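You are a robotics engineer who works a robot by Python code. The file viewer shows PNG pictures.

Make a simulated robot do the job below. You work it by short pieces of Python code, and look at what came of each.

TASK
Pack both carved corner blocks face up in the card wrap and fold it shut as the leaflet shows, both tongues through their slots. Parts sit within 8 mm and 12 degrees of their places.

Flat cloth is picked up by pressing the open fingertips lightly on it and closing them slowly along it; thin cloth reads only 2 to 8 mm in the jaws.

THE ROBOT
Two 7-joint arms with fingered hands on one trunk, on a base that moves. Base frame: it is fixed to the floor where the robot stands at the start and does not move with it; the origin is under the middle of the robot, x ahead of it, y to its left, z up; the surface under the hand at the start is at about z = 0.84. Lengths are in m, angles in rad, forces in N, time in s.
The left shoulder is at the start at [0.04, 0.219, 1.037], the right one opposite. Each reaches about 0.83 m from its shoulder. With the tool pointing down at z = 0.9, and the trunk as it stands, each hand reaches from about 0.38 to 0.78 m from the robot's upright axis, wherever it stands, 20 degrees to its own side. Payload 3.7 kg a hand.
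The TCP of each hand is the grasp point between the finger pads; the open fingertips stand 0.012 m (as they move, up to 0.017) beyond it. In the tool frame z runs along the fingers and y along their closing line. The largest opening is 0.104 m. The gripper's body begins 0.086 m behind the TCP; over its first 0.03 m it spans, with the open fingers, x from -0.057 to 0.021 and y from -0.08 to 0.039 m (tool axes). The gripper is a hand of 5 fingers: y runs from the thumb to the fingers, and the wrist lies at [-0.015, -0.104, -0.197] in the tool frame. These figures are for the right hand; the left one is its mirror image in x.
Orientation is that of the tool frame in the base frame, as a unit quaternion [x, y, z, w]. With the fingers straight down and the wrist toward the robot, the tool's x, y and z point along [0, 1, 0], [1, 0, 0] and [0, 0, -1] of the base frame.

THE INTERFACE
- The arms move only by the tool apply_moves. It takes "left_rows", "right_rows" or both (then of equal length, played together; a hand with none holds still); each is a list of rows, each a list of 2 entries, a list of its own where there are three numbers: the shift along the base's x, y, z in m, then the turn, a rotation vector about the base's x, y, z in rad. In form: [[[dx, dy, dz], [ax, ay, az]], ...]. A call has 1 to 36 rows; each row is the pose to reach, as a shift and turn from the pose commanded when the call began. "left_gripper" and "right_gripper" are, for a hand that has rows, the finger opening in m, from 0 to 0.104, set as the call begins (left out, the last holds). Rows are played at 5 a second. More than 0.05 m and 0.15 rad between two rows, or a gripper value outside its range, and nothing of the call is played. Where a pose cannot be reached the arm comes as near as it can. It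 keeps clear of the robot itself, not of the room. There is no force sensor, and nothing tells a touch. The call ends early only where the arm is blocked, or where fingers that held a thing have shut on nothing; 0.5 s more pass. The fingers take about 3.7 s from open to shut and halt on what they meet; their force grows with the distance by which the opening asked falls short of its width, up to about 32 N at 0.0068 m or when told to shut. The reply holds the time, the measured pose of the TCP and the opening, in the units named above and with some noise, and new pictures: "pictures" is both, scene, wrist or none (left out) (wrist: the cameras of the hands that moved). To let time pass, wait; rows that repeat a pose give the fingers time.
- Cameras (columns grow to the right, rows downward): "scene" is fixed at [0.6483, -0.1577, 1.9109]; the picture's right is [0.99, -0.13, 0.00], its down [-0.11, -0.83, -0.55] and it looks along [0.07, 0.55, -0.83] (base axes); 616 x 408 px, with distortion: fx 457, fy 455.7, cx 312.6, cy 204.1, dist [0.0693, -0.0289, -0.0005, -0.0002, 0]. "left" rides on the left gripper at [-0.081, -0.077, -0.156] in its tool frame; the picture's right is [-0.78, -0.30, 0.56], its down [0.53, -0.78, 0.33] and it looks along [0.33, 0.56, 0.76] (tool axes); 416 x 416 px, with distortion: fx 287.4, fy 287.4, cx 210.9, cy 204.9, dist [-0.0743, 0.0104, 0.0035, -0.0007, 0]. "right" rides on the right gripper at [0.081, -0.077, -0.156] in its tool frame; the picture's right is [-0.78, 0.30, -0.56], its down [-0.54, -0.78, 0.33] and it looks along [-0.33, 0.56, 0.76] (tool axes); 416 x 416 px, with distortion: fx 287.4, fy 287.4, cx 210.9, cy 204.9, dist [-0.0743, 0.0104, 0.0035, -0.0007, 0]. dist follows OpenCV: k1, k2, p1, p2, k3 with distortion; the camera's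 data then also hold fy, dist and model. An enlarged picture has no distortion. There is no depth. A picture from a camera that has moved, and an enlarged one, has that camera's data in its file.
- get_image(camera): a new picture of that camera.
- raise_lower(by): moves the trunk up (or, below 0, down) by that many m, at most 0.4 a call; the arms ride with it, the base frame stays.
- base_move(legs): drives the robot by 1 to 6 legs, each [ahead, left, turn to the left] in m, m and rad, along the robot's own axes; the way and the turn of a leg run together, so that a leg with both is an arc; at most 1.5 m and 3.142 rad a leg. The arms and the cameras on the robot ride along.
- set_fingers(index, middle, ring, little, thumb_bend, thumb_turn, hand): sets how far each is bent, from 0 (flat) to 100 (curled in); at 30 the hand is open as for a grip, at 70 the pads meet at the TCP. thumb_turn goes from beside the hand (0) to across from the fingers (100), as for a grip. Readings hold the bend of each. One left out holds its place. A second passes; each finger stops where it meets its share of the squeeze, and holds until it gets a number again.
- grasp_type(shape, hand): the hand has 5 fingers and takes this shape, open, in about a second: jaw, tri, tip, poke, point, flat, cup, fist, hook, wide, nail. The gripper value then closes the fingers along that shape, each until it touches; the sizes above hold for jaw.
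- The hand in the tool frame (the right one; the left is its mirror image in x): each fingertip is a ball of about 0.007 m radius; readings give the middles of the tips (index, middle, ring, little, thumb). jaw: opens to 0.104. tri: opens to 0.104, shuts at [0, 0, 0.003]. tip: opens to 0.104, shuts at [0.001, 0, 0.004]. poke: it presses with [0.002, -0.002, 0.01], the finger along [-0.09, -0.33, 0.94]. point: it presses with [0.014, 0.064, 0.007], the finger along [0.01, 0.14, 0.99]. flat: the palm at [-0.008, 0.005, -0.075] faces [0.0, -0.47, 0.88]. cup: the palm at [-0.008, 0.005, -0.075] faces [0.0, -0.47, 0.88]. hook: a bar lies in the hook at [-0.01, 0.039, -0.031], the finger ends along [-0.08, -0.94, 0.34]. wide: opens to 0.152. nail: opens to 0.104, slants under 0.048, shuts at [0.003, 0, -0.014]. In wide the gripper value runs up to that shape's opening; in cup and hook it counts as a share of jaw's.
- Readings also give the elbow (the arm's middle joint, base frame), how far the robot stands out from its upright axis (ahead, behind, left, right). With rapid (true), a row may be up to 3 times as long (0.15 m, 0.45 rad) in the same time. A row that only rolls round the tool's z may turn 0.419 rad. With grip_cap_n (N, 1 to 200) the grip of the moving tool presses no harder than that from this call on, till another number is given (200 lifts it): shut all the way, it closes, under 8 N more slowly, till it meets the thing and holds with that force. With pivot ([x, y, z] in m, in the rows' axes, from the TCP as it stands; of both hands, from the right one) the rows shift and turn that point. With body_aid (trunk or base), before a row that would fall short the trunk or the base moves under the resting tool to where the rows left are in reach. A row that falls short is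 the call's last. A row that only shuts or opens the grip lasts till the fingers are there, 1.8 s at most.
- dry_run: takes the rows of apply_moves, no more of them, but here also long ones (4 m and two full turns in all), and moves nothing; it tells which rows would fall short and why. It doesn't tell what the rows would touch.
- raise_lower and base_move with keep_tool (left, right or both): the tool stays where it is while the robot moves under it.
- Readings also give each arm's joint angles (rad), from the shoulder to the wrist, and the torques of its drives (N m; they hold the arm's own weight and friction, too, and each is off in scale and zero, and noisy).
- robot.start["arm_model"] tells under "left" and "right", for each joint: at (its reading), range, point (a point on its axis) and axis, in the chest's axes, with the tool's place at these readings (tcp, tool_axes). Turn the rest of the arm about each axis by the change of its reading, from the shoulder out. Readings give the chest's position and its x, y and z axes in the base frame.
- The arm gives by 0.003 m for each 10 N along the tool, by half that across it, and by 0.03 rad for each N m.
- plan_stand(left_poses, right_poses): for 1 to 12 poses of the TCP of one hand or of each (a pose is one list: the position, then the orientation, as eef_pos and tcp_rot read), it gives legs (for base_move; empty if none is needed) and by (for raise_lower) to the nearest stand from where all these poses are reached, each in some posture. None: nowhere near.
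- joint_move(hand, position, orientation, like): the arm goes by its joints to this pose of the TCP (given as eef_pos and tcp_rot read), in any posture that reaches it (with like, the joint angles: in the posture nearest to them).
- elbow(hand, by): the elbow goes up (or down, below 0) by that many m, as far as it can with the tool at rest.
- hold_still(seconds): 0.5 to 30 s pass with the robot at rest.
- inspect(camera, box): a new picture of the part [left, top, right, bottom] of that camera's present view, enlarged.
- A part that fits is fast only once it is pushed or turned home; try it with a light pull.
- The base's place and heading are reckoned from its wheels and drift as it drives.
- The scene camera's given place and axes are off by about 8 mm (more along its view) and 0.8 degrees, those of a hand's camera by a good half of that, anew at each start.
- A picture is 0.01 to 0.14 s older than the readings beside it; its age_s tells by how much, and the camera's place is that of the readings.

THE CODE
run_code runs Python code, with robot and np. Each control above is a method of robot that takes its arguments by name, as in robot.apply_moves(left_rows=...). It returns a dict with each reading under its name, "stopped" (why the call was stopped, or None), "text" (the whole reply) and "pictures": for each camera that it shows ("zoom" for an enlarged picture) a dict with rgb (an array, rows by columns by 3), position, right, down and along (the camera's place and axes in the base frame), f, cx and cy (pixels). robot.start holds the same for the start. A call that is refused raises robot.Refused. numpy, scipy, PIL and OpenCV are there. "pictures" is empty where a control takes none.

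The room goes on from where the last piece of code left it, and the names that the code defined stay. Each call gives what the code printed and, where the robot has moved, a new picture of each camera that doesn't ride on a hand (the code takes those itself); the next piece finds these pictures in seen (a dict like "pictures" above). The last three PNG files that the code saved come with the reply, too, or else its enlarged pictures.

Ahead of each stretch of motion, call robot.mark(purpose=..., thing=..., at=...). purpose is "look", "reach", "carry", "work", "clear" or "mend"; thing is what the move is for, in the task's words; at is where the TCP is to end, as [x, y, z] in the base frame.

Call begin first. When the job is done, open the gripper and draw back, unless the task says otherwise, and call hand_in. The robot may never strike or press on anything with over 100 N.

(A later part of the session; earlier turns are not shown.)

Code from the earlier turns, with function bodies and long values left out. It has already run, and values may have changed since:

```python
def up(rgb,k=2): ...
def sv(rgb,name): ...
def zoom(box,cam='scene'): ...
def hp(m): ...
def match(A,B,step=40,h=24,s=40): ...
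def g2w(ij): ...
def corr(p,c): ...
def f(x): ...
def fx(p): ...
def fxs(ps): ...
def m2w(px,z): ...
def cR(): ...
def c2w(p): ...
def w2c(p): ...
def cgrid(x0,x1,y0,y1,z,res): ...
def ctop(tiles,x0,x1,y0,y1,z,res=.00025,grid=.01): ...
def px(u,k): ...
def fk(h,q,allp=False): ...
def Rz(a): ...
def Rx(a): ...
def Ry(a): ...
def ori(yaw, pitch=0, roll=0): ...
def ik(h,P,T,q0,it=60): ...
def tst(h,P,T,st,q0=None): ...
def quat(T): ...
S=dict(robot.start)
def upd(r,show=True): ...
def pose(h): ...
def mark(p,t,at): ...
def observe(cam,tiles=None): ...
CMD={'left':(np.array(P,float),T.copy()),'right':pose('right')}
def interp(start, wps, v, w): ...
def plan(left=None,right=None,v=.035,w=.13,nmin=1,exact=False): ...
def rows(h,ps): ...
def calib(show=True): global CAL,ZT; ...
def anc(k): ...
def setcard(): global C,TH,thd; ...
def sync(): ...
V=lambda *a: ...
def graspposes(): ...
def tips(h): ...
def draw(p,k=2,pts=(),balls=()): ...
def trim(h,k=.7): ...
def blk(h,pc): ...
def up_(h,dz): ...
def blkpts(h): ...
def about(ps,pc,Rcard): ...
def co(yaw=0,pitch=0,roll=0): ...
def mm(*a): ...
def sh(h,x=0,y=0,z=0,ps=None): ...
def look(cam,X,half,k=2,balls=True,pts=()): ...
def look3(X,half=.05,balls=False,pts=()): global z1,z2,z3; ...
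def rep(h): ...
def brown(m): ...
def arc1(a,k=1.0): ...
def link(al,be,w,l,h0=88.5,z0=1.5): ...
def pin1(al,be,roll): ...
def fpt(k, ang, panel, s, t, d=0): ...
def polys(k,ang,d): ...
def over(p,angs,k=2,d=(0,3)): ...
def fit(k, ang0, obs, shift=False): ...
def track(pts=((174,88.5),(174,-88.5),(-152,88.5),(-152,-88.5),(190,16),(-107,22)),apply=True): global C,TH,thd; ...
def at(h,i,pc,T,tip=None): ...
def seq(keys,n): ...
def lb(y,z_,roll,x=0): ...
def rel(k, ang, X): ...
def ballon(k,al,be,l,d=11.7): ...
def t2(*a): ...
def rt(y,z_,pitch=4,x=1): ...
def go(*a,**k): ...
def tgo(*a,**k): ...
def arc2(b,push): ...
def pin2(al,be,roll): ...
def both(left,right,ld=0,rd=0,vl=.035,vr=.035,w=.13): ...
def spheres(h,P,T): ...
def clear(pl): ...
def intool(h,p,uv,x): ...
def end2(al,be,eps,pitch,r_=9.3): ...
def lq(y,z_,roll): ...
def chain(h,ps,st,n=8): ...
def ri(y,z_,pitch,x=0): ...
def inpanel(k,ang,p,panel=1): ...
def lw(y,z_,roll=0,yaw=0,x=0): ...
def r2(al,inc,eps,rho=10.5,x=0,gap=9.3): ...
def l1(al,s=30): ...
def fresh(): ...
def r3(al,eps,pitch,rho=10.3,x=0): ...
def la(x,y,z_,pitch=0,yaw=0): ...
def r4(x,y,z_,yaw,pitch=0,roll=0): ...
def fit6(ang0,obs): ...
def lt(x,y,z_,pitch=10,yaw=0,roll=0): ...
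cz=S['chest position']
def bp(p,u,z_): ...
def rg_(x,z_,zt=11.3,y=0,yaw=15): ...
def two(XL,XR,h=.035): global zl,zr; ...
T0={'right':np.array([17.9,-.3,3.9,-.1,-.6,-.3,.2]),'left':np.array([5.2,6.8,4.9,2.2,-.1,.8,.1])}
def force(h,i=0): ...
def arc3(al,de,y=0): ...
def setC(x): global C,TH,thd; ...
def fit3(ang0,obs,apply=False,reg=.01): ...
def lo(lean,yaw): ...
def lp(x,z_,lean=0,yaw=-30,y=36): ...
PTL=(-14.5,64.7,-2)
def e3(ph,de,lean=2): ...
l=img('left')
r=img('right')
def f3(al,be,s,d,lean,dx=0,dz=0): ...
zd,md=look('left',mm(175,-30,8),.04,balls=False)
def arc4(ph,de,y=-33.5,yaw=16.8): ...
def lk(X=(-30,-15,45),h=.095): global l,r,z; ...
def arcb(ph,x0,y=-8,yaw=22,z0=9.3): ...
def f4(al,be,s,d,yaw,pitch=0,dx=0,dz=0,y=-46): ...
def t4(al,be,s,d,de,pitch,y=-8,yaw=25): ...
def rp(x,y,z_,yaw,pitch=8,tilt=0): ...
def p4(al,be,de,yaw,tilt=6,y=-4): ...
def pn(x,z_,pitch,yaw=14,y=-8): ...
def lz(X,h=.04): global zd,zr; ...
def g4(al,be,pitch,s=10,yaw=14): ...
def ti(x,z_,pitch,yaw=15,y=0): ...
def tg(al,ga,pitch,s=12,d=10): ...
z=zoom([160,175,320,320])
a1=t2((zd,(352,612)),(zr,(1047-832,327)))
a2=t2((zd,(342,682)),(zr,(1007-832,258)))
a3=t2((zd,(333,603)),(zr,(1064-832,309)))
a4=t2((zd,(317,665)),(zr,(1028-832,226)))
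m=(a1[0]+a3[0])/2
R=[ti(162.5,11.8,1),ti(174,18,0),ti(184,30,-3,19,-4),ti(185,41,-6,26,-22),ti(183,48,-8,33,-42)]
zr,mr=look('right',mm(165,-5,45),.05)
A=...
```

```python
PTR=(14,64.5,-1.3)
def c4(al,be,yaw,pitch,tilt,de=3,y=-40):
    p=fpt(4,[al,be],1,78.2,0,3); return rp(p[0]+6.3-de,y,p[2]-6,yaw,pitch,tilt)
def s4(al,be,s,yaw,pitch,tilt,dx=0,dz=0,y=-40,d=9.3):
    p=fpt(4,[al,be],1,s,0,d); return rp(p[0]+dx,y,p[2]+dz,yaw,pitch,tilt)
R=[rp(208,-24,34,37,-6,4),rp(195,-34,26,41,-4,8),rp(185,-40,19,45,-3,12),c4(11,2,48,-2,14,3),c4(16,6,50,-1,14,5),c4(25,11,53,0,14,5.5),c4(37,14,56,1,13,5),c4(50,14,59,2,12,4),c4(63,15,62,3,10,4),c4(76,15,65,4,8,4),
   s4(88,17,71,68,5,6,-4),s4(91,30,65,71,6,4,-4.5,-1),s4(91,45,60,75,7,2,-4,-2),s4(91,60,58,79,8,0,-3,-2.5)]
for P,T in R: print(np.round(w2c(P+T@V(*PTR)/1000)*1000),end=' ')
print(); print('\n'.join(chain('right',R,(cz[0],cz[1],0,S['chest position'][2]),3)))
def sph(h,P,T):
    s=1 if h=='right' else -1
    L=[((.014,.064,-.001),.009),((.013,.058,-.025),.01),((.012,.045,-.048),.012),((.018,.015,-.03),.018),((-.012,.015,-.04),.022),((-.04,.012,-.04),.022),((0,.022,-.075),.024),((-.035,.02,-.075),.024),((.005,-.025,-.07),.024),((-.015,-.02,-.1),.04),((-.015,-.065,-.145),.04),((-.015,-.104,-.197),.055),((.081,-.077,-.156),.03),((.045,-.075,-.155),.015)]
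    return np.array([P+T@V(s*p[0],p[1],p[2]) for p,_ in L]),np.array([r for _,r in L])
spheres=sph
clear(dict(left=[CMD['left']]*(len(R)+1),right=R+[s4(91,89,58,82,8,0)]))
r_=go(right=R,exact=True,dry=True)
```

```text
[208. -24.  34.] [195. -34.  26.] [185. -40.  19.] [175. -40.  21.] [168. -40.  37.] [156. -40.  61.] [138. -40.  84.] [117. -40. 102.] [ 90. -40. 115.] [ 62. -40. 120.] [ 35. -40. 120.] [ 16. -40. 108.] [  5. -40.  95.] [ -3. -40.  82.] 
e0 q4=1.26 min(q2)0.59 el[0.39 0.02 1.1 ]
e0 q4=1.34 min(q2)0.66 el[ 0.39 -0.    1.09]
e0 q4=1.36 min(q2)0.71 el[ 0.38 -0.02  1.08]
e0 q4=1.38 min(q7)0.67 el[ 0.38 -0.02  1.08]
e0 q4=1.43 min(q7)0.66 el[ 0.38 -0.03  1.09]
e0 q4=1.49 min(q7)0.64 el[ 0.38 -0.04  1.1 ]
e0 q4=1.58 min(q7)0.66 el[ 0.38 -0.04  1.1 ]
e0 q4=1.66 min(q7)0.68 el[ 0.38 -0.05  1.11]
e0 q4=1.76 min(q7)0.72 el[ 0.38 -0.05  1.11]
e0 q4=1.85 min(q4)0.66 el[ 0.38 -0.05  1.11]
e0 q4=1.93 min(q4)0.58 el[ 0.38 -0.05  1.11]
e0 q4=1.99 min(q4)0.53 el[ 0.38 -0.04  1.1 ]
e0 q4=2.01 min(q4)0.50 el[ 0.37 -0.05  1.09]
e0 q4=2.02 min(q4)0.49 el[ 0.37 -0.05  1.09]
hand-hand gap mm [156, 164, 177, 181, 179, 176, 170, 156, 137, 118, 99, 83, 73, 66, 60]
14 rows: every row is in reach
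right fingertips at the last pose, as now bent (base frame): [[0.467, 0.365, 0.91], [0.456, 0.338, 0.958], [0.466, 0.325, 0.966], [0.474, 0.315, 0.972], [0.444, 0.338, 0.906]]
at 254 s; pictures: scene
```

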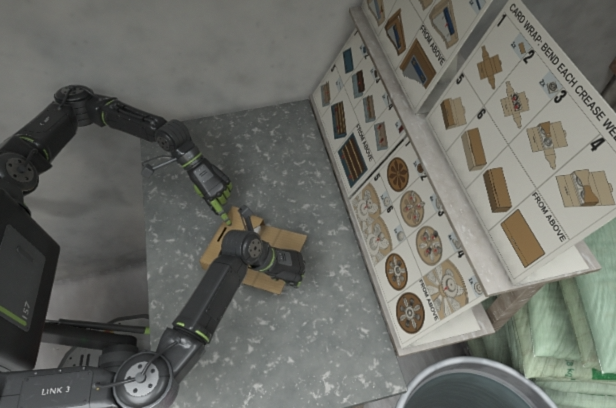

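```python
mark('work','flap 4',s4(91,89,58,82,8,0)[0])
upd(robot.grasp_type(shape='point',hand='right'),False)
tgo(right=R[:8],exact=True,grip_cap_n=200)
fresh(); rep('right'); force('right')
lk((70,-15,65),.12)
zr,mr=look('right',tips('right')[0],.04); sv(mr,'b.png')
```

```text
left off cmd [ 4.2 -1.   7.5] [ 4.9 -0.8  7.4] tips [[-26.9, 33.6, 52.4], [-62.7, 43.7, 73.7]] w 0.096 [ 2.3  7.8  2.1  0.1 -0.6 -0.9 -0.2]
right off cmd [ 0.5 -1.4  1.5] [ 0.6 -0.4  1.3] tips [[116.5, -43.0, 101.9], [101.0, -68.8, 131.8]] w 0.0 [15.3 -1.4  6.3  1.2  0.2 -0.7 -0. ]
right tool [[13.5, 62.4, 0.2], [18.3, 30.2, -27.0]] card [[116.5, -43.0, 101.9], [101.0, -68.8, 131.8]] [29.0, 100.0, 100.0, 100.0, 98.0, 87.0] 0.0 [15.31 -1.35  6.26  1.21  0.16 -0.67 -0.02]
right force on things (card axes) [-2.9  0.7  0.1] res [-1.7  0.9  0.7  0.1  0.  -0.  -0.1]
at 257 s; pictures: scene, a.png, c.png, b.png
```

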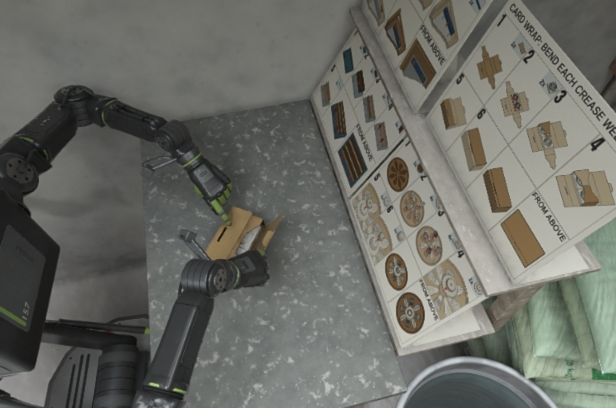

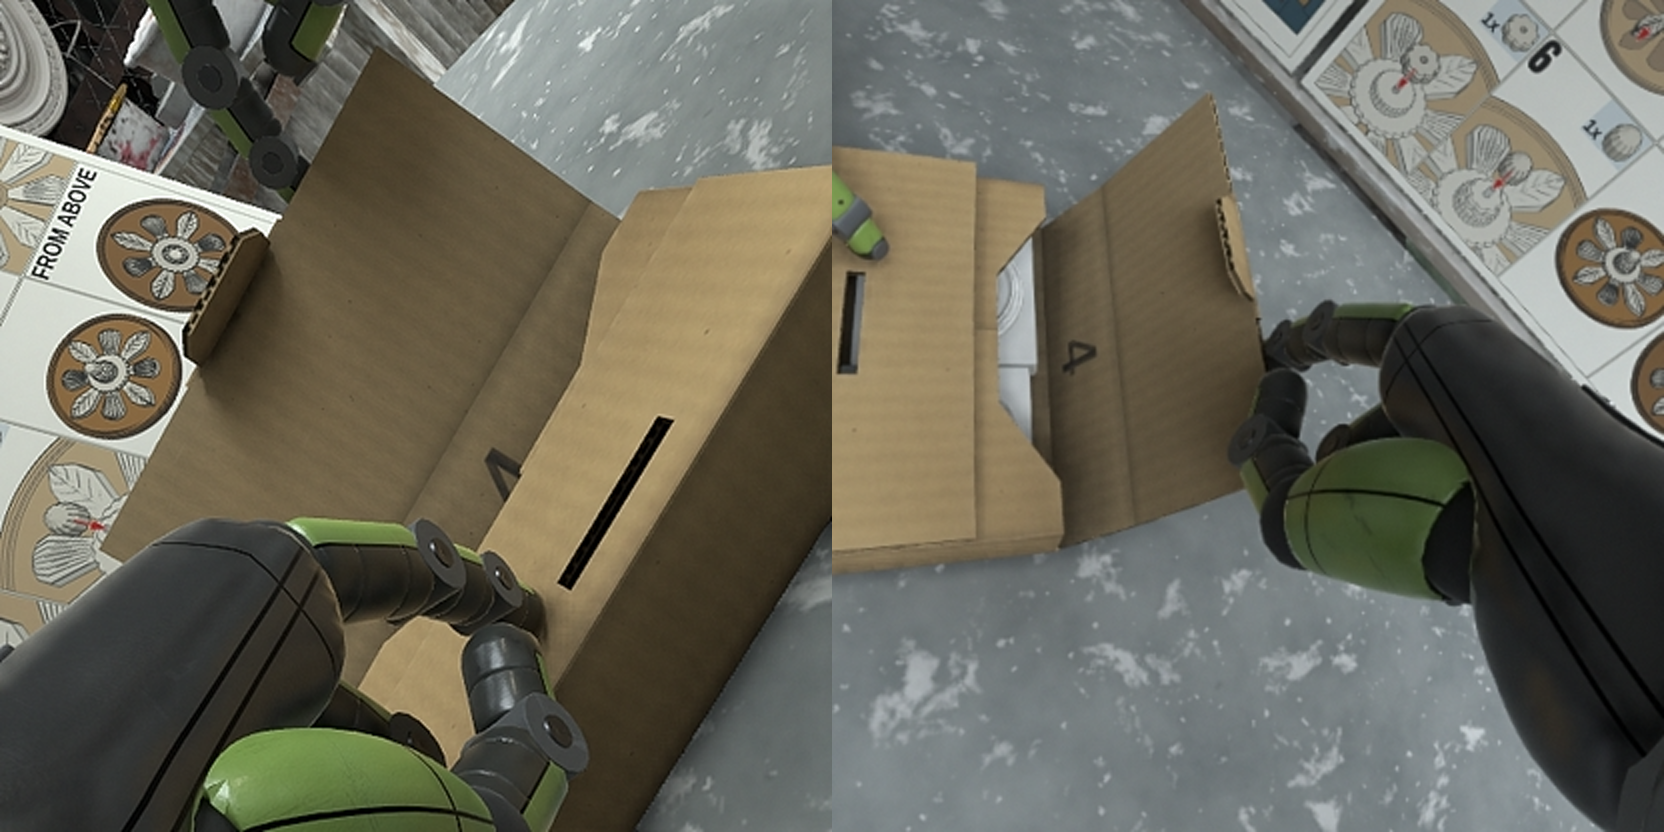

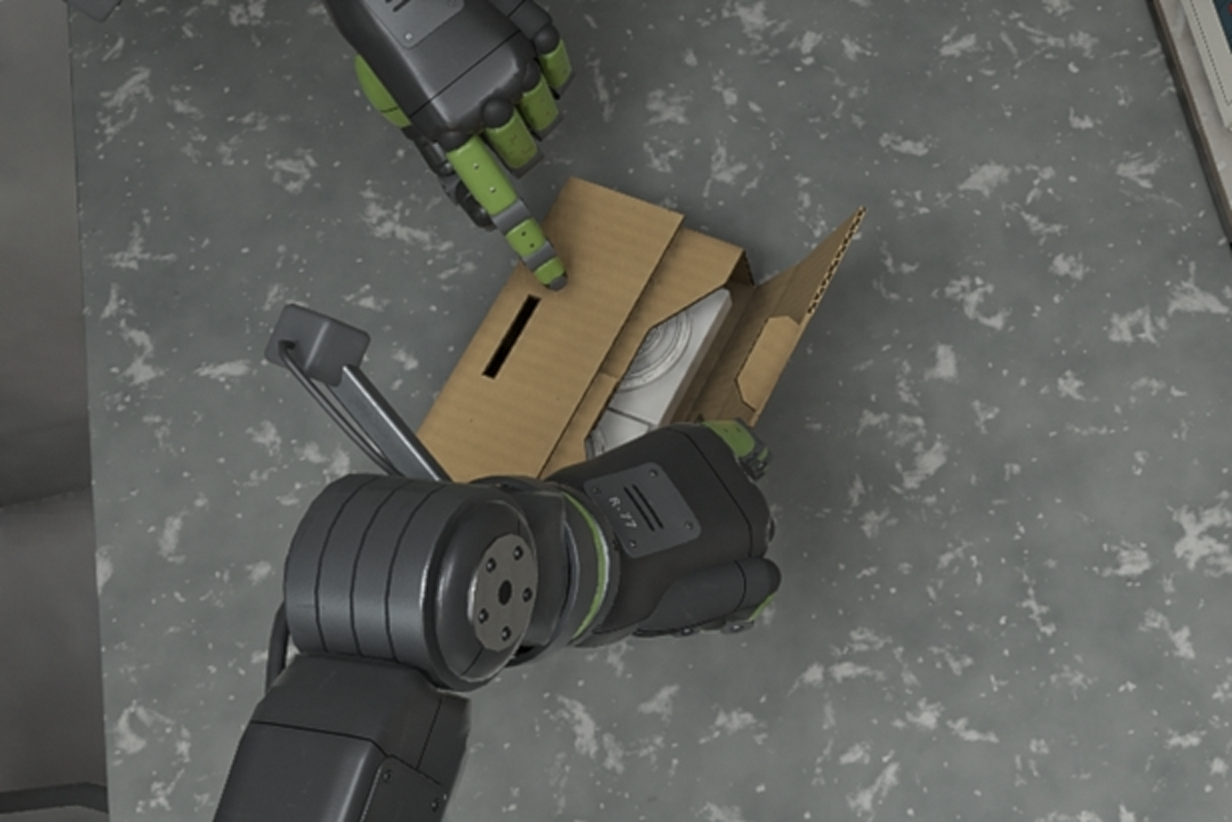

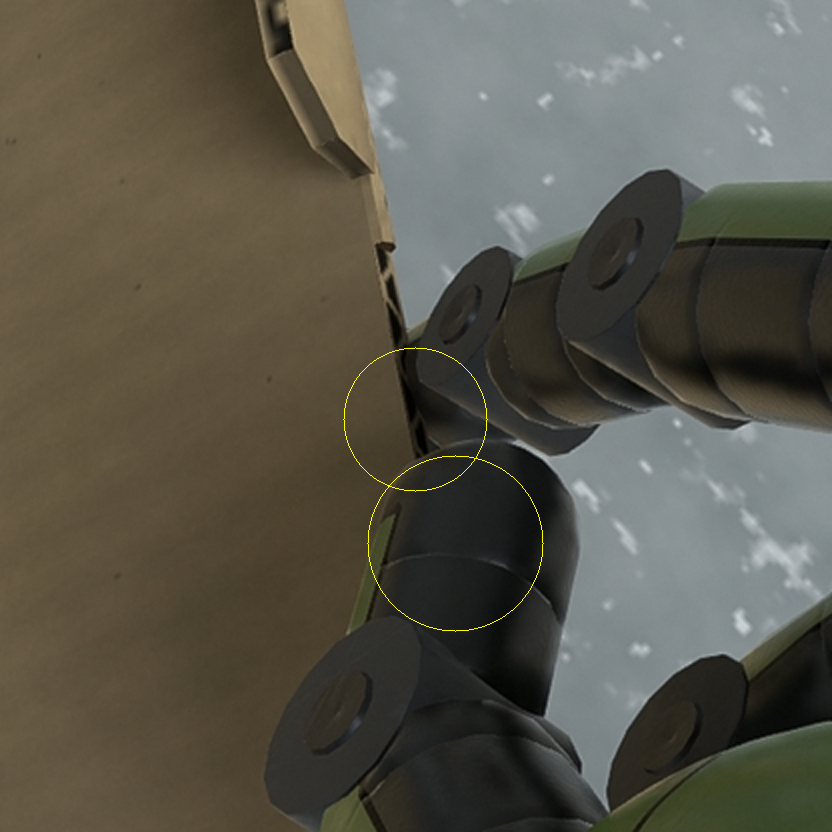

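```python
tgo(right=R[8:],exact=True)
fresh(); rep('right'); rep('left')
def lk(X=(-15,-10,55),h=.1,hr=.09):
    global l,r,z
    l,m1=look('left',mm(*X),h,balls=False); r,m2=look('right',mm(*X),hr,balls=False); sv(np.hstack([m1,m2]),'a.png')
    z=zoom([185,190,285,290]); sv(up(z['rgb'],2),'c.png')
lk()
```

```text
err right [-0.8 -0.8  4. ] 0.007
left off cmd [ 4.  -0.9  7.5] [ 4.7 -1.4  6.9] tips [[-26.4, 33.8, 52.1], [-62.8, 43.4, 73.4]] w 0.0001 [ 2.   7.6  1.7 -0.  -0.6 -1.  -0.1]
right off cmd [-0.3 -1.1  4. ] [-1.4 -1.   1.9] tips [[-4.0, -43.0, 83.7], [-15.5, -77.3, 105.9]] w 0.0 [11.7 -0.5  5.3  0.8  0.1 -0.6  0. ]
right tool [[13.5, 62.4, 0.2], [18.3, 30.2, -27.0]] card [[-4.0, -43.0, 83.7], [-15.5, -77.3, 105.9]] [28.0, 100.0, 100.0, 100.0, 98.0, 87.0] 0.0 [11.7  -0.49  5.26  0.84  0.09 -0.59  0.01]
left tool [[-13.7, 62.9, 0.3], [-18.1, 29.5, -26.8]] card [[-26.4, 33.8, 52.1], [-62.8, 43.4, 73.4]] [29.0, 100.0, 100.0, 100.0, 98.0, 87.0] 0.0001 [ 2.04  7.57  1.72 -0.03 -0.58 -0.97 -0.12]
at 259 s; pictures: scene, a.png, c.png
```

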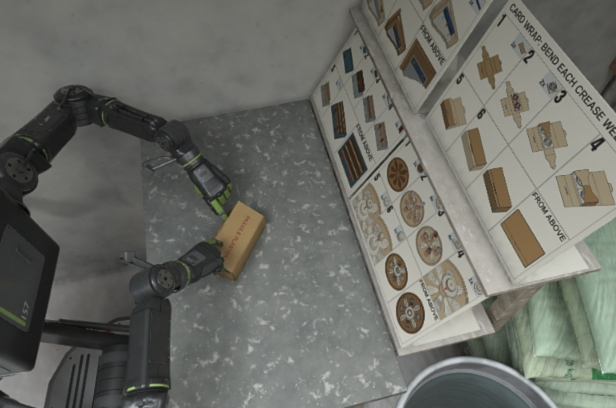

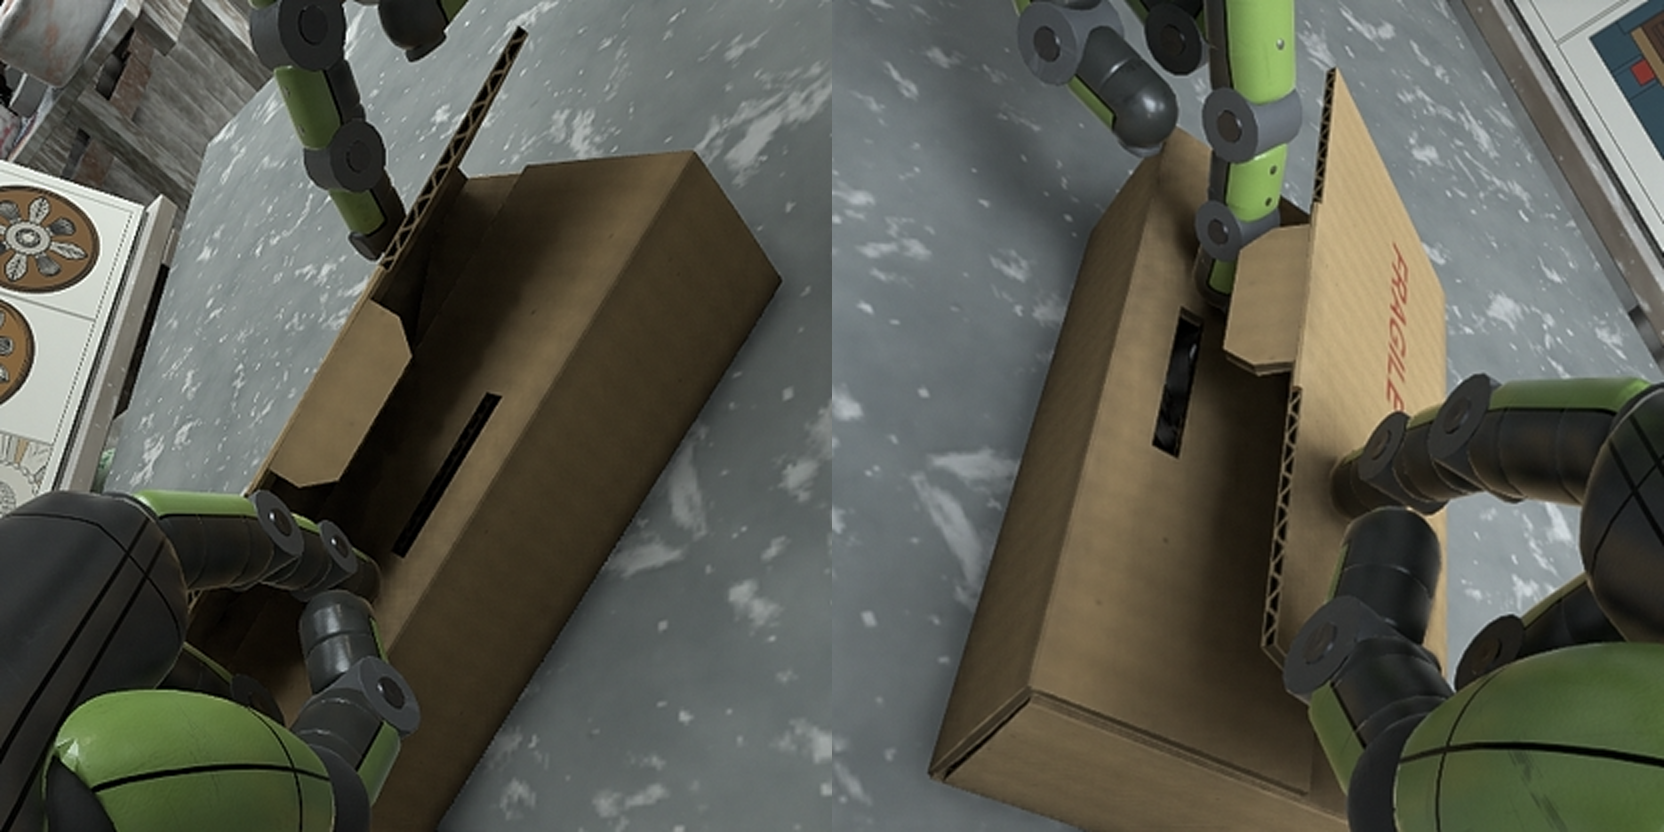

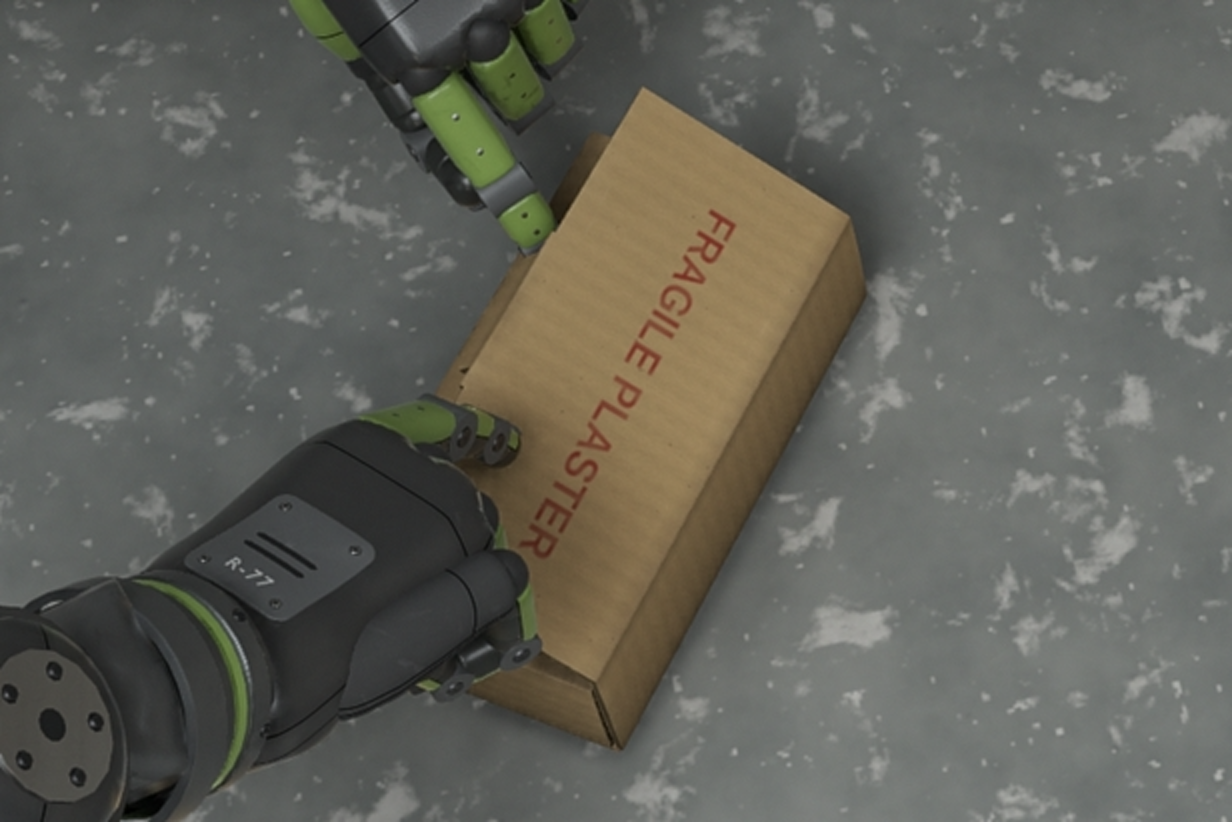

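```python
o=-832
A=fit3({3:[92,88],4:[91,60,75]},[(l,(526,166),3,1,60.5,-88.5,3),(l,(693,151),3,1,-.5,-88.5,3),(l,(782,281),3,0,0,-88.5,3),(l,(486,393),3,1,19.5,-22.7,3),(l,(502,396),3,1,12.5,-22.7,3),(l,(405,558),3,1,12.5,22.7,3),(l,(390,551),3,1,19.5,22.7,3),
 (r,(1181+o,307),3,1,12.5,22.7,3),(r,(1151+o,446),3,1,12.5,-22.7,3),(r,(1178+o,458),3,1,19.5,-22.7,3),(r,(1030+o,686),3,1,-.5,-88.5,3),(r,(928+o,773),3,0,0,-88.5,3),(z,(623,750),4,0,0,-88.5,3),(z,(866,291),4,0,0,88.5,3),
 (z,(644,87),4,1,78.2,88.5,3),(r,(1336+o,68),4,1,78.2,88.5,3),(l,(515,29),4,1,78.2,-88.5,3),(z,(848,215),4,1,-.5,88.5,3),(z,(597,681),4,1,-.5,-88.5,3),
 (l,(412,356),4,2,15.2,-16.2,3),(l,(338,481),4,2,15.2,16.2,3),(r,(1223+o,350),4,2,15.2,-16.2,3),(r,(1240+o,249),4,2,15.2,16.2,3),(l,(400,318),4,2,8,-22.1,3),(r,(1256+o,364),4,2,8,-22.1,3)],True)
print('tongue tip',t2((l,(412,356)),(r,(1223+o,350))),t2((l,(338,481)),(r,(1240+o,249))),'base',t2((l,(370,298)),(r,(1293+o,360))))
print('slot',t2((l,(502,396)),(r,(1151+o,446))),t2((l,(486,393)),(r,(1178+o,458))),t2((l,(405,558)),(r,(1181+o,307))))
def cmdp(h): return np.round(w2c(CMD[h][0]+CMD[h][1]@V(*(PTL if h=='left' else PTR))/1000)*1000,1)
print('L',inpanel(3,A[3],w2c(tips('left')[0])*1000),cmdp('left'),'R',inpanel(4,A[4],w2c(tips('right')[0])*1000),cmdp('right'))
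for be in (65,70,75,78,80,83,86,89): print(be,np.round(fpt(4,[A[4][0],be,A[4][2]],2,15.2,0,3)[[0,2]],1),np.round(fpt(4,[A[4][0],be,A[4][2]],2,15.2,0,0)[[0,2]],1),'edge',np.round(fpt(4,[A[4][0],be],1,79,0,1.5)[[0,2]],1))
for al in (92,88,85,82,79): print(al,np.round([fpt(3,[al,180-al],1,s,0,3)[[0,2]] for s in(12.5,19.5)],1).tolist())
print('left DIP',t2((l,(337,545)),(r,(1217+o,232))),'PIP',t2((l,(277,520)),(r,(1230+o,124))))
```

```text
{3: array([90.9, 89.1]), 4: array([90.3, 62.9, 75.7])} base [-0.2  0.6 -0.1] res [-0.5  0.1  0.  -0.2  0.3 -0.3 -0.1  0.5  0.1  0.7 -0.   0.5  0.2  0.3 -0.3 -0.2  0.1 -0.2  0.3  0.3 -0.1  0.2 -0.3  0.   0.2  0.1  0.   1.  -1.2
  0.3 -0.3 -0.2  0.8 -0.1  0.7  0.1  0.2  0.3 -0.2  0.2 -0.3  0.3  0.3 -0.1  0.2 -0.  -0.6 -0.2  0.   0.2]
off start [11.8 23.4  0. ] thd -28.9
tongue tip (array([-34. , -16.4,  74.6]), array([0.1, 0.1])) (array([-34.1,  15.8,  74.8]), array([0., 0.])) base (array([-24.4, -22.5,  86. ]), array([0.1, 0.1]))
slot (array([-34.2, -23.2,  47.6]), array([0.2, 0.2])) (array([-27.7, -23. ,  47.7]), array([0., 0.])) (array([-34. ,  22.2,  47.4]), array([0.1, 0.1]))
L [20.4 33.2  8. ] [-29.8  32.2  44.9] R [ 61.  -43.6   8.7] [ -2.8 -40.6  82.1]
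65 [-34.7  71.7] [-32.4  69.8] edge [-24.3  82.7]
70 [-36.3  64.4] [-33.8  62.8] edge [-26.9  76.3]
75 [-37.3  57.1] [-34.6  55.6] edge [-29.   69.7]
78 [-37.5  52.6] [-34.8  51.3] edge [-29.9  65.7]
80 [-37.6  49.7] [-34.8  48.4] edge [-30.4  63. ]
83 [-37.5  45.2] [-34.7  44.1] edge [-31.   58.9]
86 [-37.1  40.8] [-34.3  39.9] edge [-31.4  54.8]
89 [-36.5  36.4] [-33.6  35.6] edge [-31.5  50.7]
92 [[-33.3, 47.2], [-26.3, 47.2]]
88 [[-36.3, 47.2], [-29.3, 47.2]]
85 [[-38.7, 47.0], [-31.7, 47.0]]
82 [[-41.0, 46.8], [-34.0, 46.8]]
79 [[-43.2, 46.4], [-36.2, 46.4]]
left DIP (array([-36.6,  28. ,  67.3]), array([0.4, 0.4])) PIP (array([-48.2,  30.2,  90.3]), array([0.2, 0.2]))
at 259 s; pictures: none, as the robot has not moved
```

```python
def d4(be,dx=0,dz=-2.2,al=90.3): return s4(al,be,61-(be-63)*.115,80,8,0,dx,dz,-40.6,8.7)
R=[d4(67,.7,-1.8),d4(71,.3,-2),d4(73.5),d4(74),d4(75),d4(76.5),d4(77.5),d4(78)]
L=[lp(-33.5,46,18,y=32.5),lp(-36.5,47.3,20,y=33),lp(-37.5,52,20,y=33),lp(-39,59,18,y=33),lp(-48,62,15,y=33),lp(-60,58,12,y=30),lp(-66,49,9,y=25),lp(-64,40,6,y=20)]
mark('work','tongue of flap 4 into the slot of flap 3',d4(89)[0])
tgo(left=L,right=R,exact=True)
fresh(); rep('right'); rep('left')
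lk((-25,-15,50),.09,.08)
```

```text
err left [ 1.   1.9 10.3] 0.043
  err right [-1.7  1.3  3.9] 0.017
left off cmd [-0.1  2.1 10.3] [ 0.   3.2 10.2] tips [[-68.5, 31.7, 48.9], [-96.6, 35.7, 77.5]] w 0.0959 [ 0.4  3.3  0.   1.8  0.3 -0.   0. ]
right off cmd [-2.1  0.3  3.9] [-2.2 -0.3  3.8] tips [[-10.7, -42.9, 70.1], [-22.1, -77.4, 91.6]] w 0.0958 [10.4 -0.6  4.1  1.3  0.  -0.4  0.1]
right tool [[13.0, 62.3, -0.2], [18.3, 30.2, -27.0]] card [[-10.7, -42.9, 70.1], [-22.1, -77.4, 91.6]] [29.0, 100.0, 100.0, 100.0, 98.0, 87.0] 0.0958 [10.38 -0.61  4.09  1.32  0.04 -0.36  0.09]
left tool [[-9.7, 56.2, 2.2], [-18.1, 29.5, -26.8]] card [[-68.5, 31.7, 48.9], [-96.6, 35.7, 77.5]] [34.0, 100.0, 100.0, 100.0, 98.0, 87.0] 0.0959 [ 0.4   3.33  0.03  1.82  0.31 -0.03  0.03]
at 261 s; pictures: scene, a.png, c.png
```

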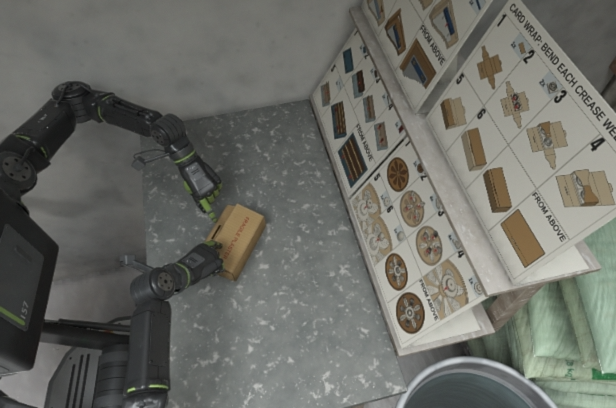

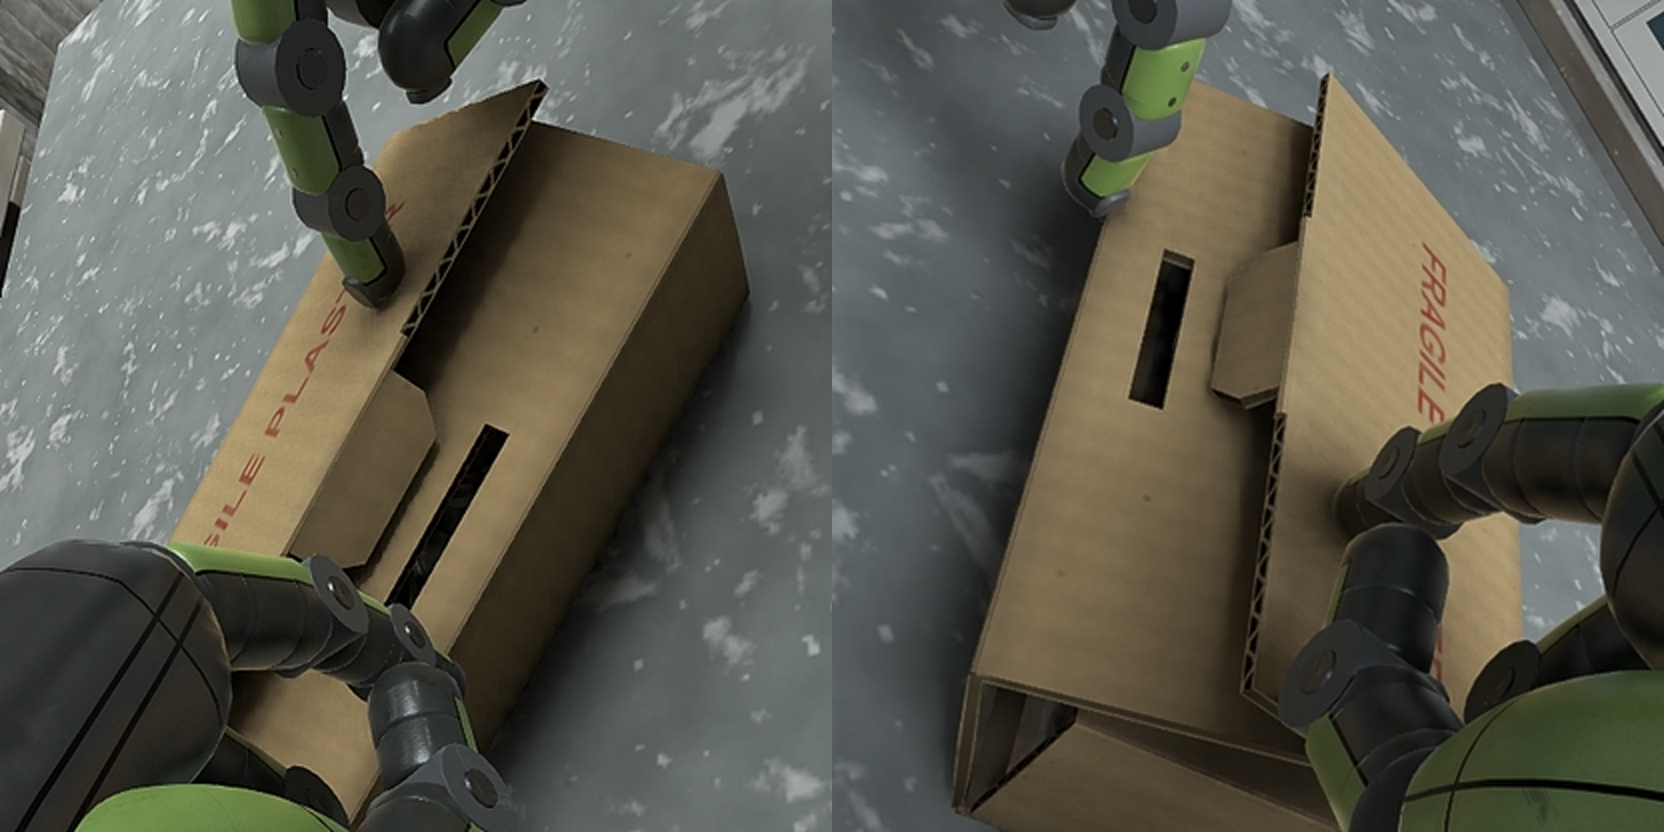

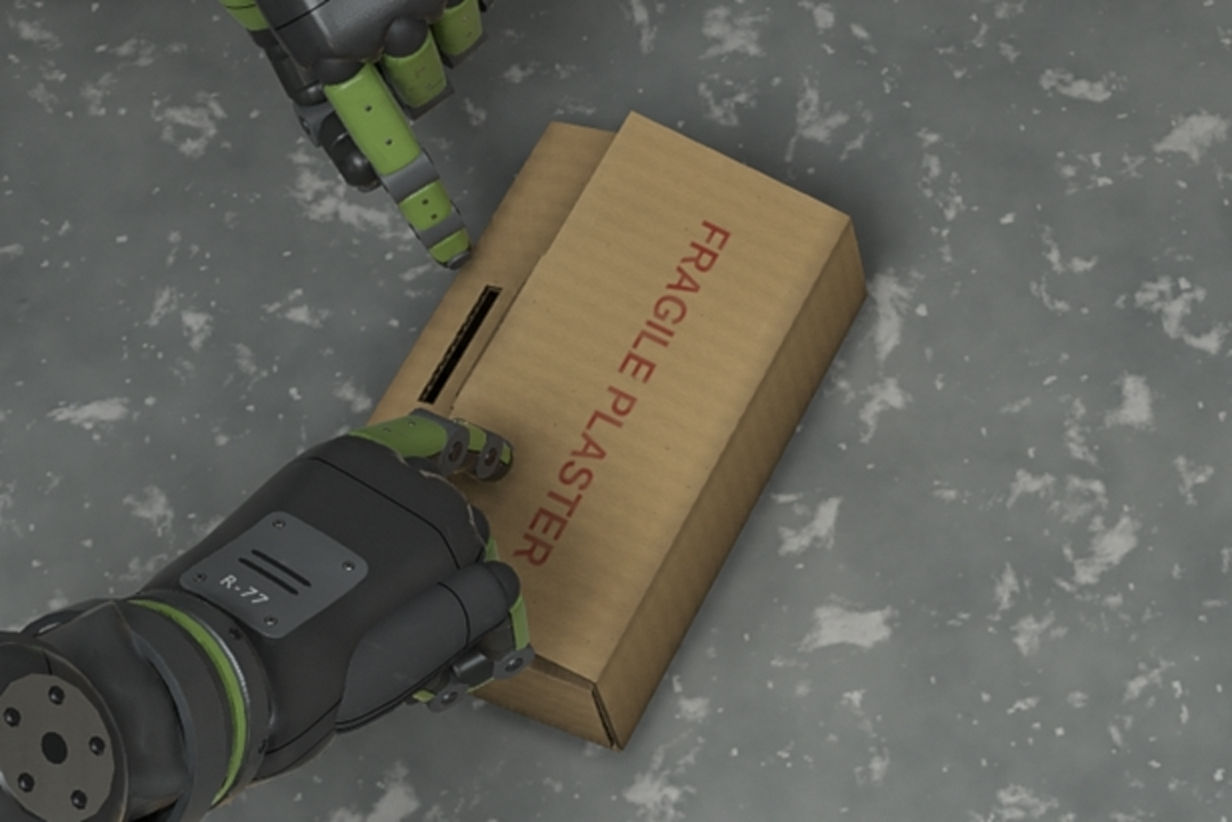

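```python
A=fit3({3:[73,88],4:[91,74,75]},[(l,(718,170),3,1,-.5,-88.5,3),(l,(749,293),3,0,0,-88.5,3),(l,(486,423),3,1,19.5,-22.7,3),(l,(510,433),3,1,12.5,-22.7,3),
 (r,(1164+o,249),3,1,12.5,22.7,3),(r,(1195+o,259),3,1,19.5,22.7,3),(r,(1128+o,398),3,1,12.5,-22.7,3),(r,(1162+o,409),3,1,19.5,-22.7,3),(r,(975+o,671),3,1,-.5,-88.5,3),(r,(951+o,805),3,0,0,-88.5,3),(z,(623,750),4,0,0,-88.5,3),(z,(866,291),4,0,0,88.5,3),(z,(553,121),3,1,-.5,88.5,3),
 (z,(631,111),4,1,78.2,88.5,3),(r,(1329+o,73),4,1,78.2,88.5,3),(l,(536,79),4,1,78.2,-88.5,3),(z,(848,215),4,1,-.5,88.5,3),(z,(597,681),4,1,-.5,-88.5,3),(r,(1253+o,683),4,1,78.2,-88.5,3),
 (l,(437,442),4,2,15.2,-16.2,3),(l,(363,565),4,2,15.2,16.2,3),(r,(1210+o,384),4,2,15.2,-16.2,3),(r,(1227+o,276),4,2,15.2,16.2,3),(l,(424,393),4,2,8,-22.1,3),(r,(1244+o,399),4,2,8,-22.1,3)],True)
print('L',inpanel(3,A[3],w2c(tips('left')[0])*1000),cmdp('left'),'R',inpanel(4,A[4],w2c(tips('right')[0])*1000),cmdp('right'))
def rel(A):
    print('tongue tip in top3',inpanel(3,A[3],fpt(4,A[4],2,15.2,0,3)),inpanel(3,A[3],fpt(4,A[4],2,15.2,0,0)),'edge3 in top4',inpanel(4,A[4],fpt(3,A[3],1,60.5,0,3)),'hinge of tongue in top3',inpanel(3,A[3],fpt(4,A[4],1,78.6,0,0)),'crease3',np.round(fpt(3,A[3],1,0,0,1.5),1))
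rel(A)
zr,mr=look('right',tips('left')[0],.03); ze,me=look('scene',tips('left')[0],.03); sv(mr,'b.png')
```

```text
{3: array([70.6, 96.4]), 4: array([90.4, 76.7, 76. ])} base [ 0.4  0.7 -0.1] res [ 0.6 -0.1  1.  -0.3  0.2  0.3  0.3  0.4  0.3 -0.2  0.4  0.3  0.4 -0.3  0.8  0.1  0.4 -0.8  0.1 -1.   0.8 -0.4  0.8  0.6 -1.1 -0.8  0.2 -0.2 -0.2
 -0.7  1.4  0.5  1.1 -0.5  0.4 -0.4  0.2  0.3  0.6 -2.1  0.8 -0.3  0.4  0.1  0.8  0.4  0.3 -0.7 -0.5 -0.8]
off start [12.5 23.8  0. ] thd -28.9
L [-5.5 30.9  8.6] [-64.4  19.2  40. ] R [ 61.5 -43.6   8.3] [ -9.5 -41.3  66.6]
tongue tip in top3 [26.4  0.   6.9] [28.7  0.   5. ] edge3 in top4 [51.4  0.  -1.5] hinge of tongue in top3 [36.6  0.  16.2] crease3 [-62.    0.   43.2]
at 261 s; pictures: b.png
```

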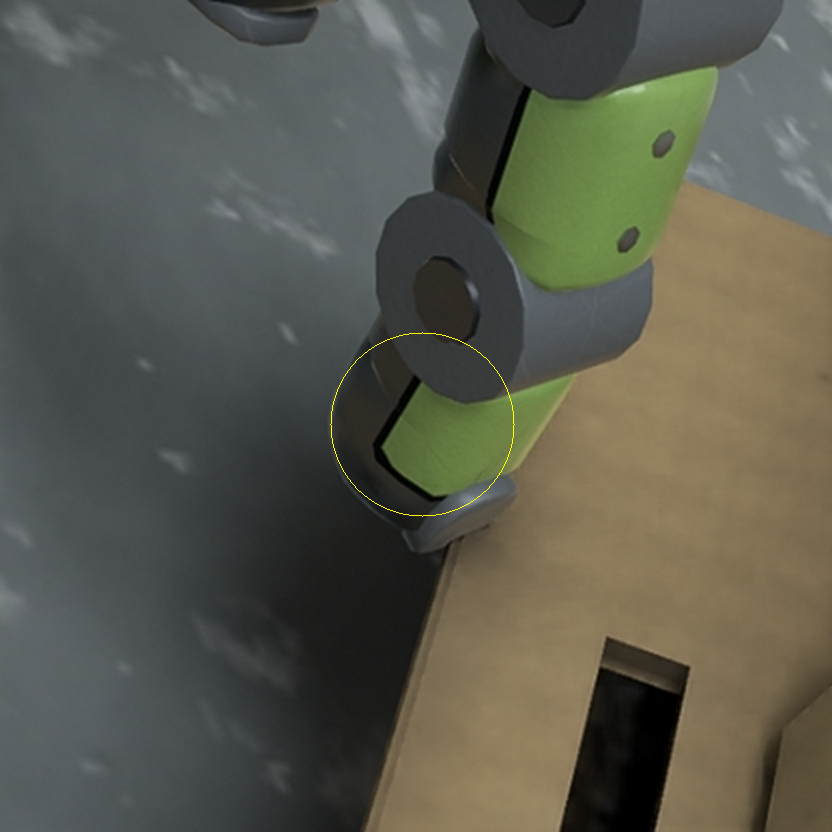

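```python
tgo(left=[lp(-63.5,43.5,6,y=22),lp(-60.5,45.3,6,y=24),lp(-57,46.3,6,y=25)],exact=True)
fresh(); rep('right'); rep('left')
lk((-25,-15,50),.09,.08)
```

```text
left off cmd [-0.5  1.6  2.9] [2.2 1.6 2.6] tips [[-53.6, 22.3, 50.6], [-88.3, 39.5, 75.9]] w 0.0004 [5.7 4.3 3.6 2.4 0.5 0.4 0.2]
right off cmd [0.4 0.6 2. ] [ 0.2 -0.5  1.3] tips [[-10.7, -43.2, 67.3], [-20.0, -78.0, 89.2]] w 0.0958 [12.  -1.2  4.6  0.7 -0.1 -0.3  0.1]
right tool [[15.0, 62.3, 0.1], [18.3, 30.2, -27.0]] card [[-10.7, -43.2, 67.3], [-20.0, -78.0, 89.2]] [29.0, 100.0, 100.0, 100.0, 98.0, 87.0] 0.0958 [11.98 -1.15  4.63  0.74 -0.07 -0.34  0.07]
left tool [[-17.4, 68.9, -2.6], [-18.1, 29.5, -26.8]] card [[-53.6, 22.3, 50.6], [-88.3, 39.5, 75.9]] [23.0, 100.0, 100.0, 100.0, 98.0, 87.0] 0.0004 [5.66 4.3  3.6  2.39 0.49 0.42 0.15]
at 262 s; pictures: scene, a.png, c.png
```

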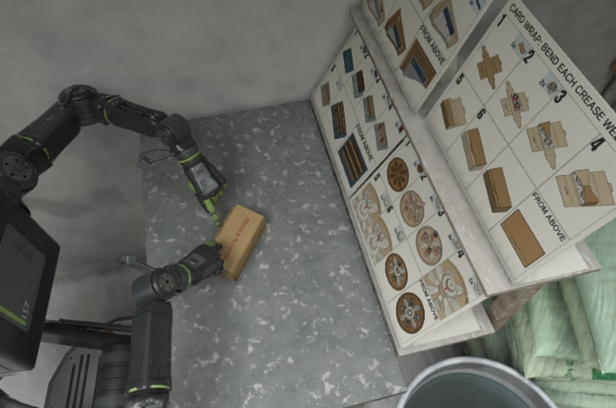

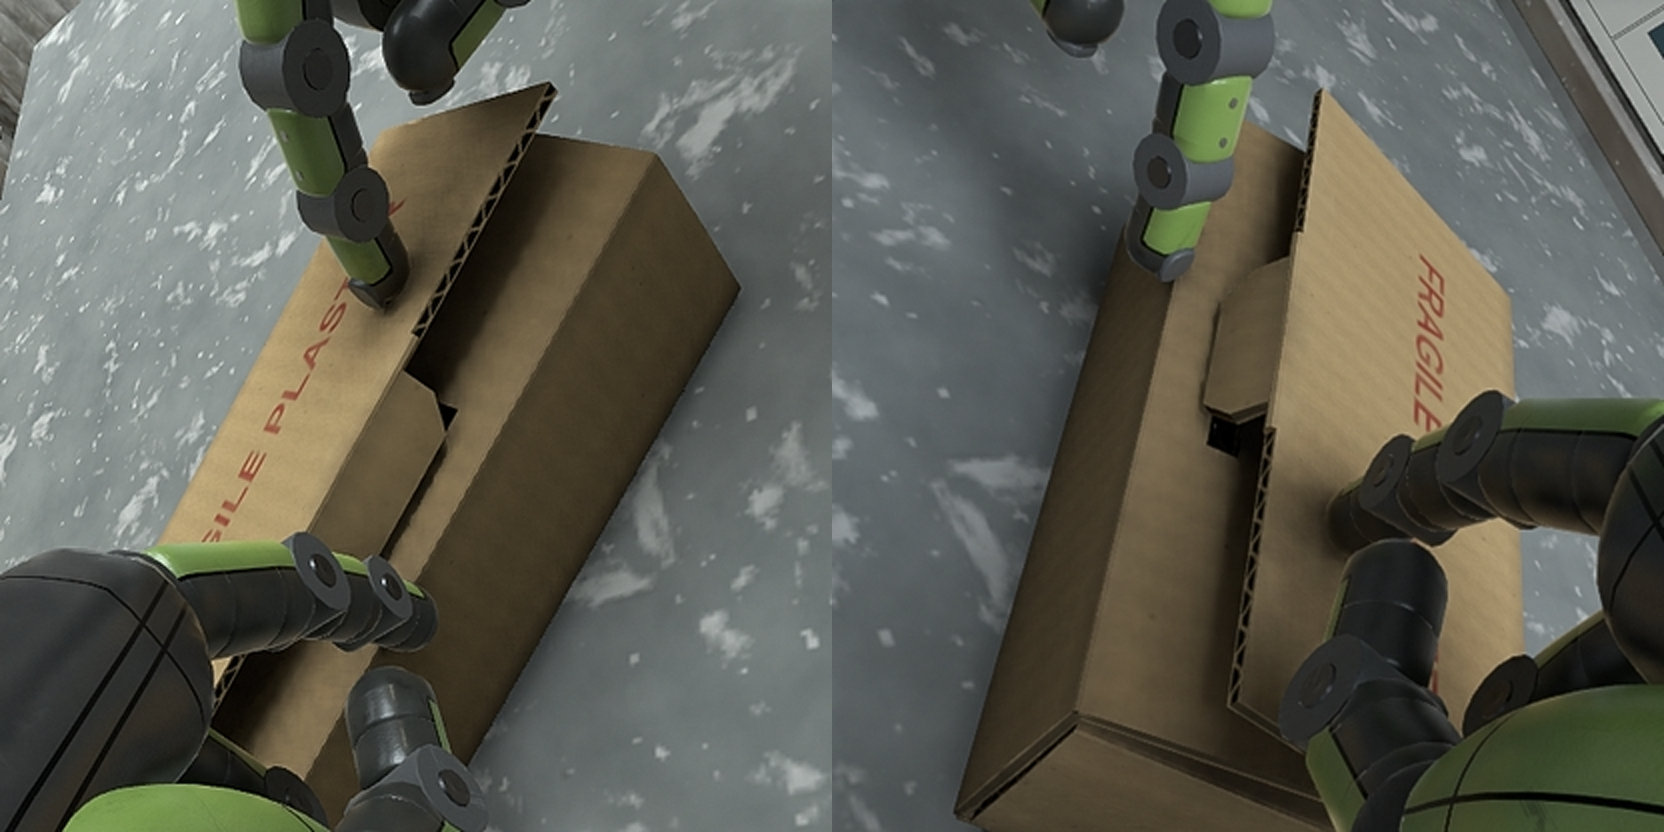

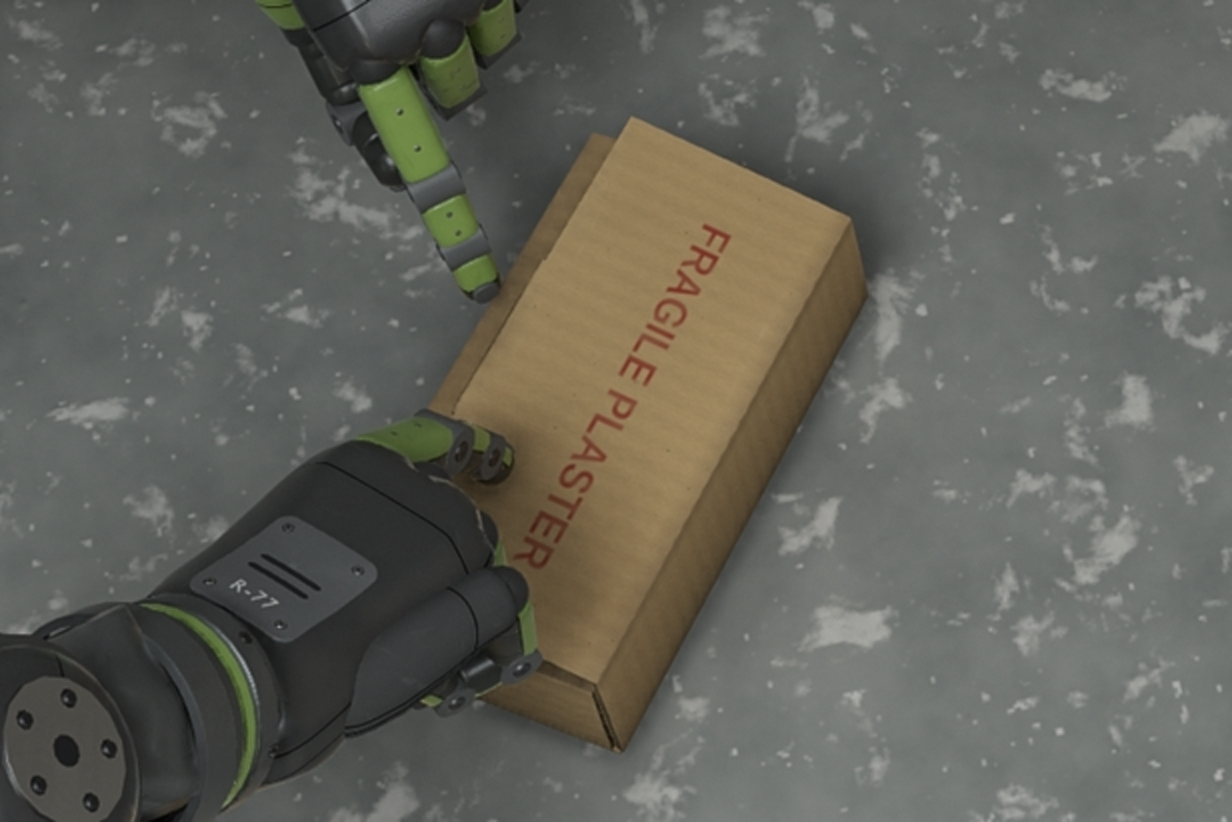

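```python
A=fit3({3:[89,83],4:[91,78,75]},[(l,(652,152),3,1,-.5,-88.5,3),(l,(741,289),3,0,0,-88.5,3),(l,(458,409),3,1,12.5,-22.7,3),
 (r,(1205+o,444),3,1,12.5,-22.7,3),(r,(1237+o,457),3,1,19.5,-22.7,3),(r,(1077+o,710),3,1,-.5,-88.5,3),(r,(953+o,811),3,0,0,-88.5,3),(z,(623,752),4,0,0,-88.5,3),(z,(868,295),4,0,0,88.5,3),(z,(595,132),3,1,-.5,88.5,3),
 (z,(631,116),4,1,78.2,88.5,3),(r,(1323+o,88),4,1,78.2,88.5,3),(l,(548,82),4,1,78.2,-88.5,3),(z,(849,217),4,1,-.5,88.5,3),(z,(597,682),4,1,-.5,-88.5,3),(r,(1240+o,699),4,1,78.2,-88.5,3),
 (l,(446,433),4,2,15.2,-16.2,3),(r,(1202+o,403),4,2,15.2,-16.2,3),(r,(1221+o,294),4,2,15.2,16.2,3),(l,(435,391),4,2,8,-22.1,3),(r,(1233+o,417),4,2,8,-22.1,3)],True)
print('L',inpanel(3,A[3],w2c(tips('left')[0])*1000),cmdp('left'),'R',inpanel(4,A[4],w2c(tips('right')[0])*1000),cmdp('right')); rel(A)
lz((-36,-8,50),.03)
```

```text
{3: array([92.1, 82.6]), 4: array([90.3, 78.6, 77.8])} base [ 0.7 -0.9  0. ] res [ 1.3 -0.3  1.5 -0.7  0.9  0.5  0.8 -0.1  0.8  0.3  0.8 -0.4  0.1 -0.8  1.1  0.   0.4  0.2 -0.4  0.2  0.4  0.3 -0.5 -1.   1.4  0.   1.  -0.3  0.7
  0.3  0.3 -0.2  0.9  0.1  0.7 -0.2  0.8  0.3  0.5 -0.1  0.  -1.3]
off start [12.7 22.7  0. ] thd -28.9
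L [-8.2 23.2  7.2] [-57.7  25.9  46.3] R [ 61.2 -42.3   7.4] [-10.3 -40.4  66.6]
tongue tip in top3 [9.1 0.  6.5] [11.7  0.   5. ] edge3 in top4 [33.   0.  -1.9] hinge of tongue in top3 [17.3  0.  17.7] crease3 [-45.7   0.   45.7]
at 262 s; pictures: a.png
```

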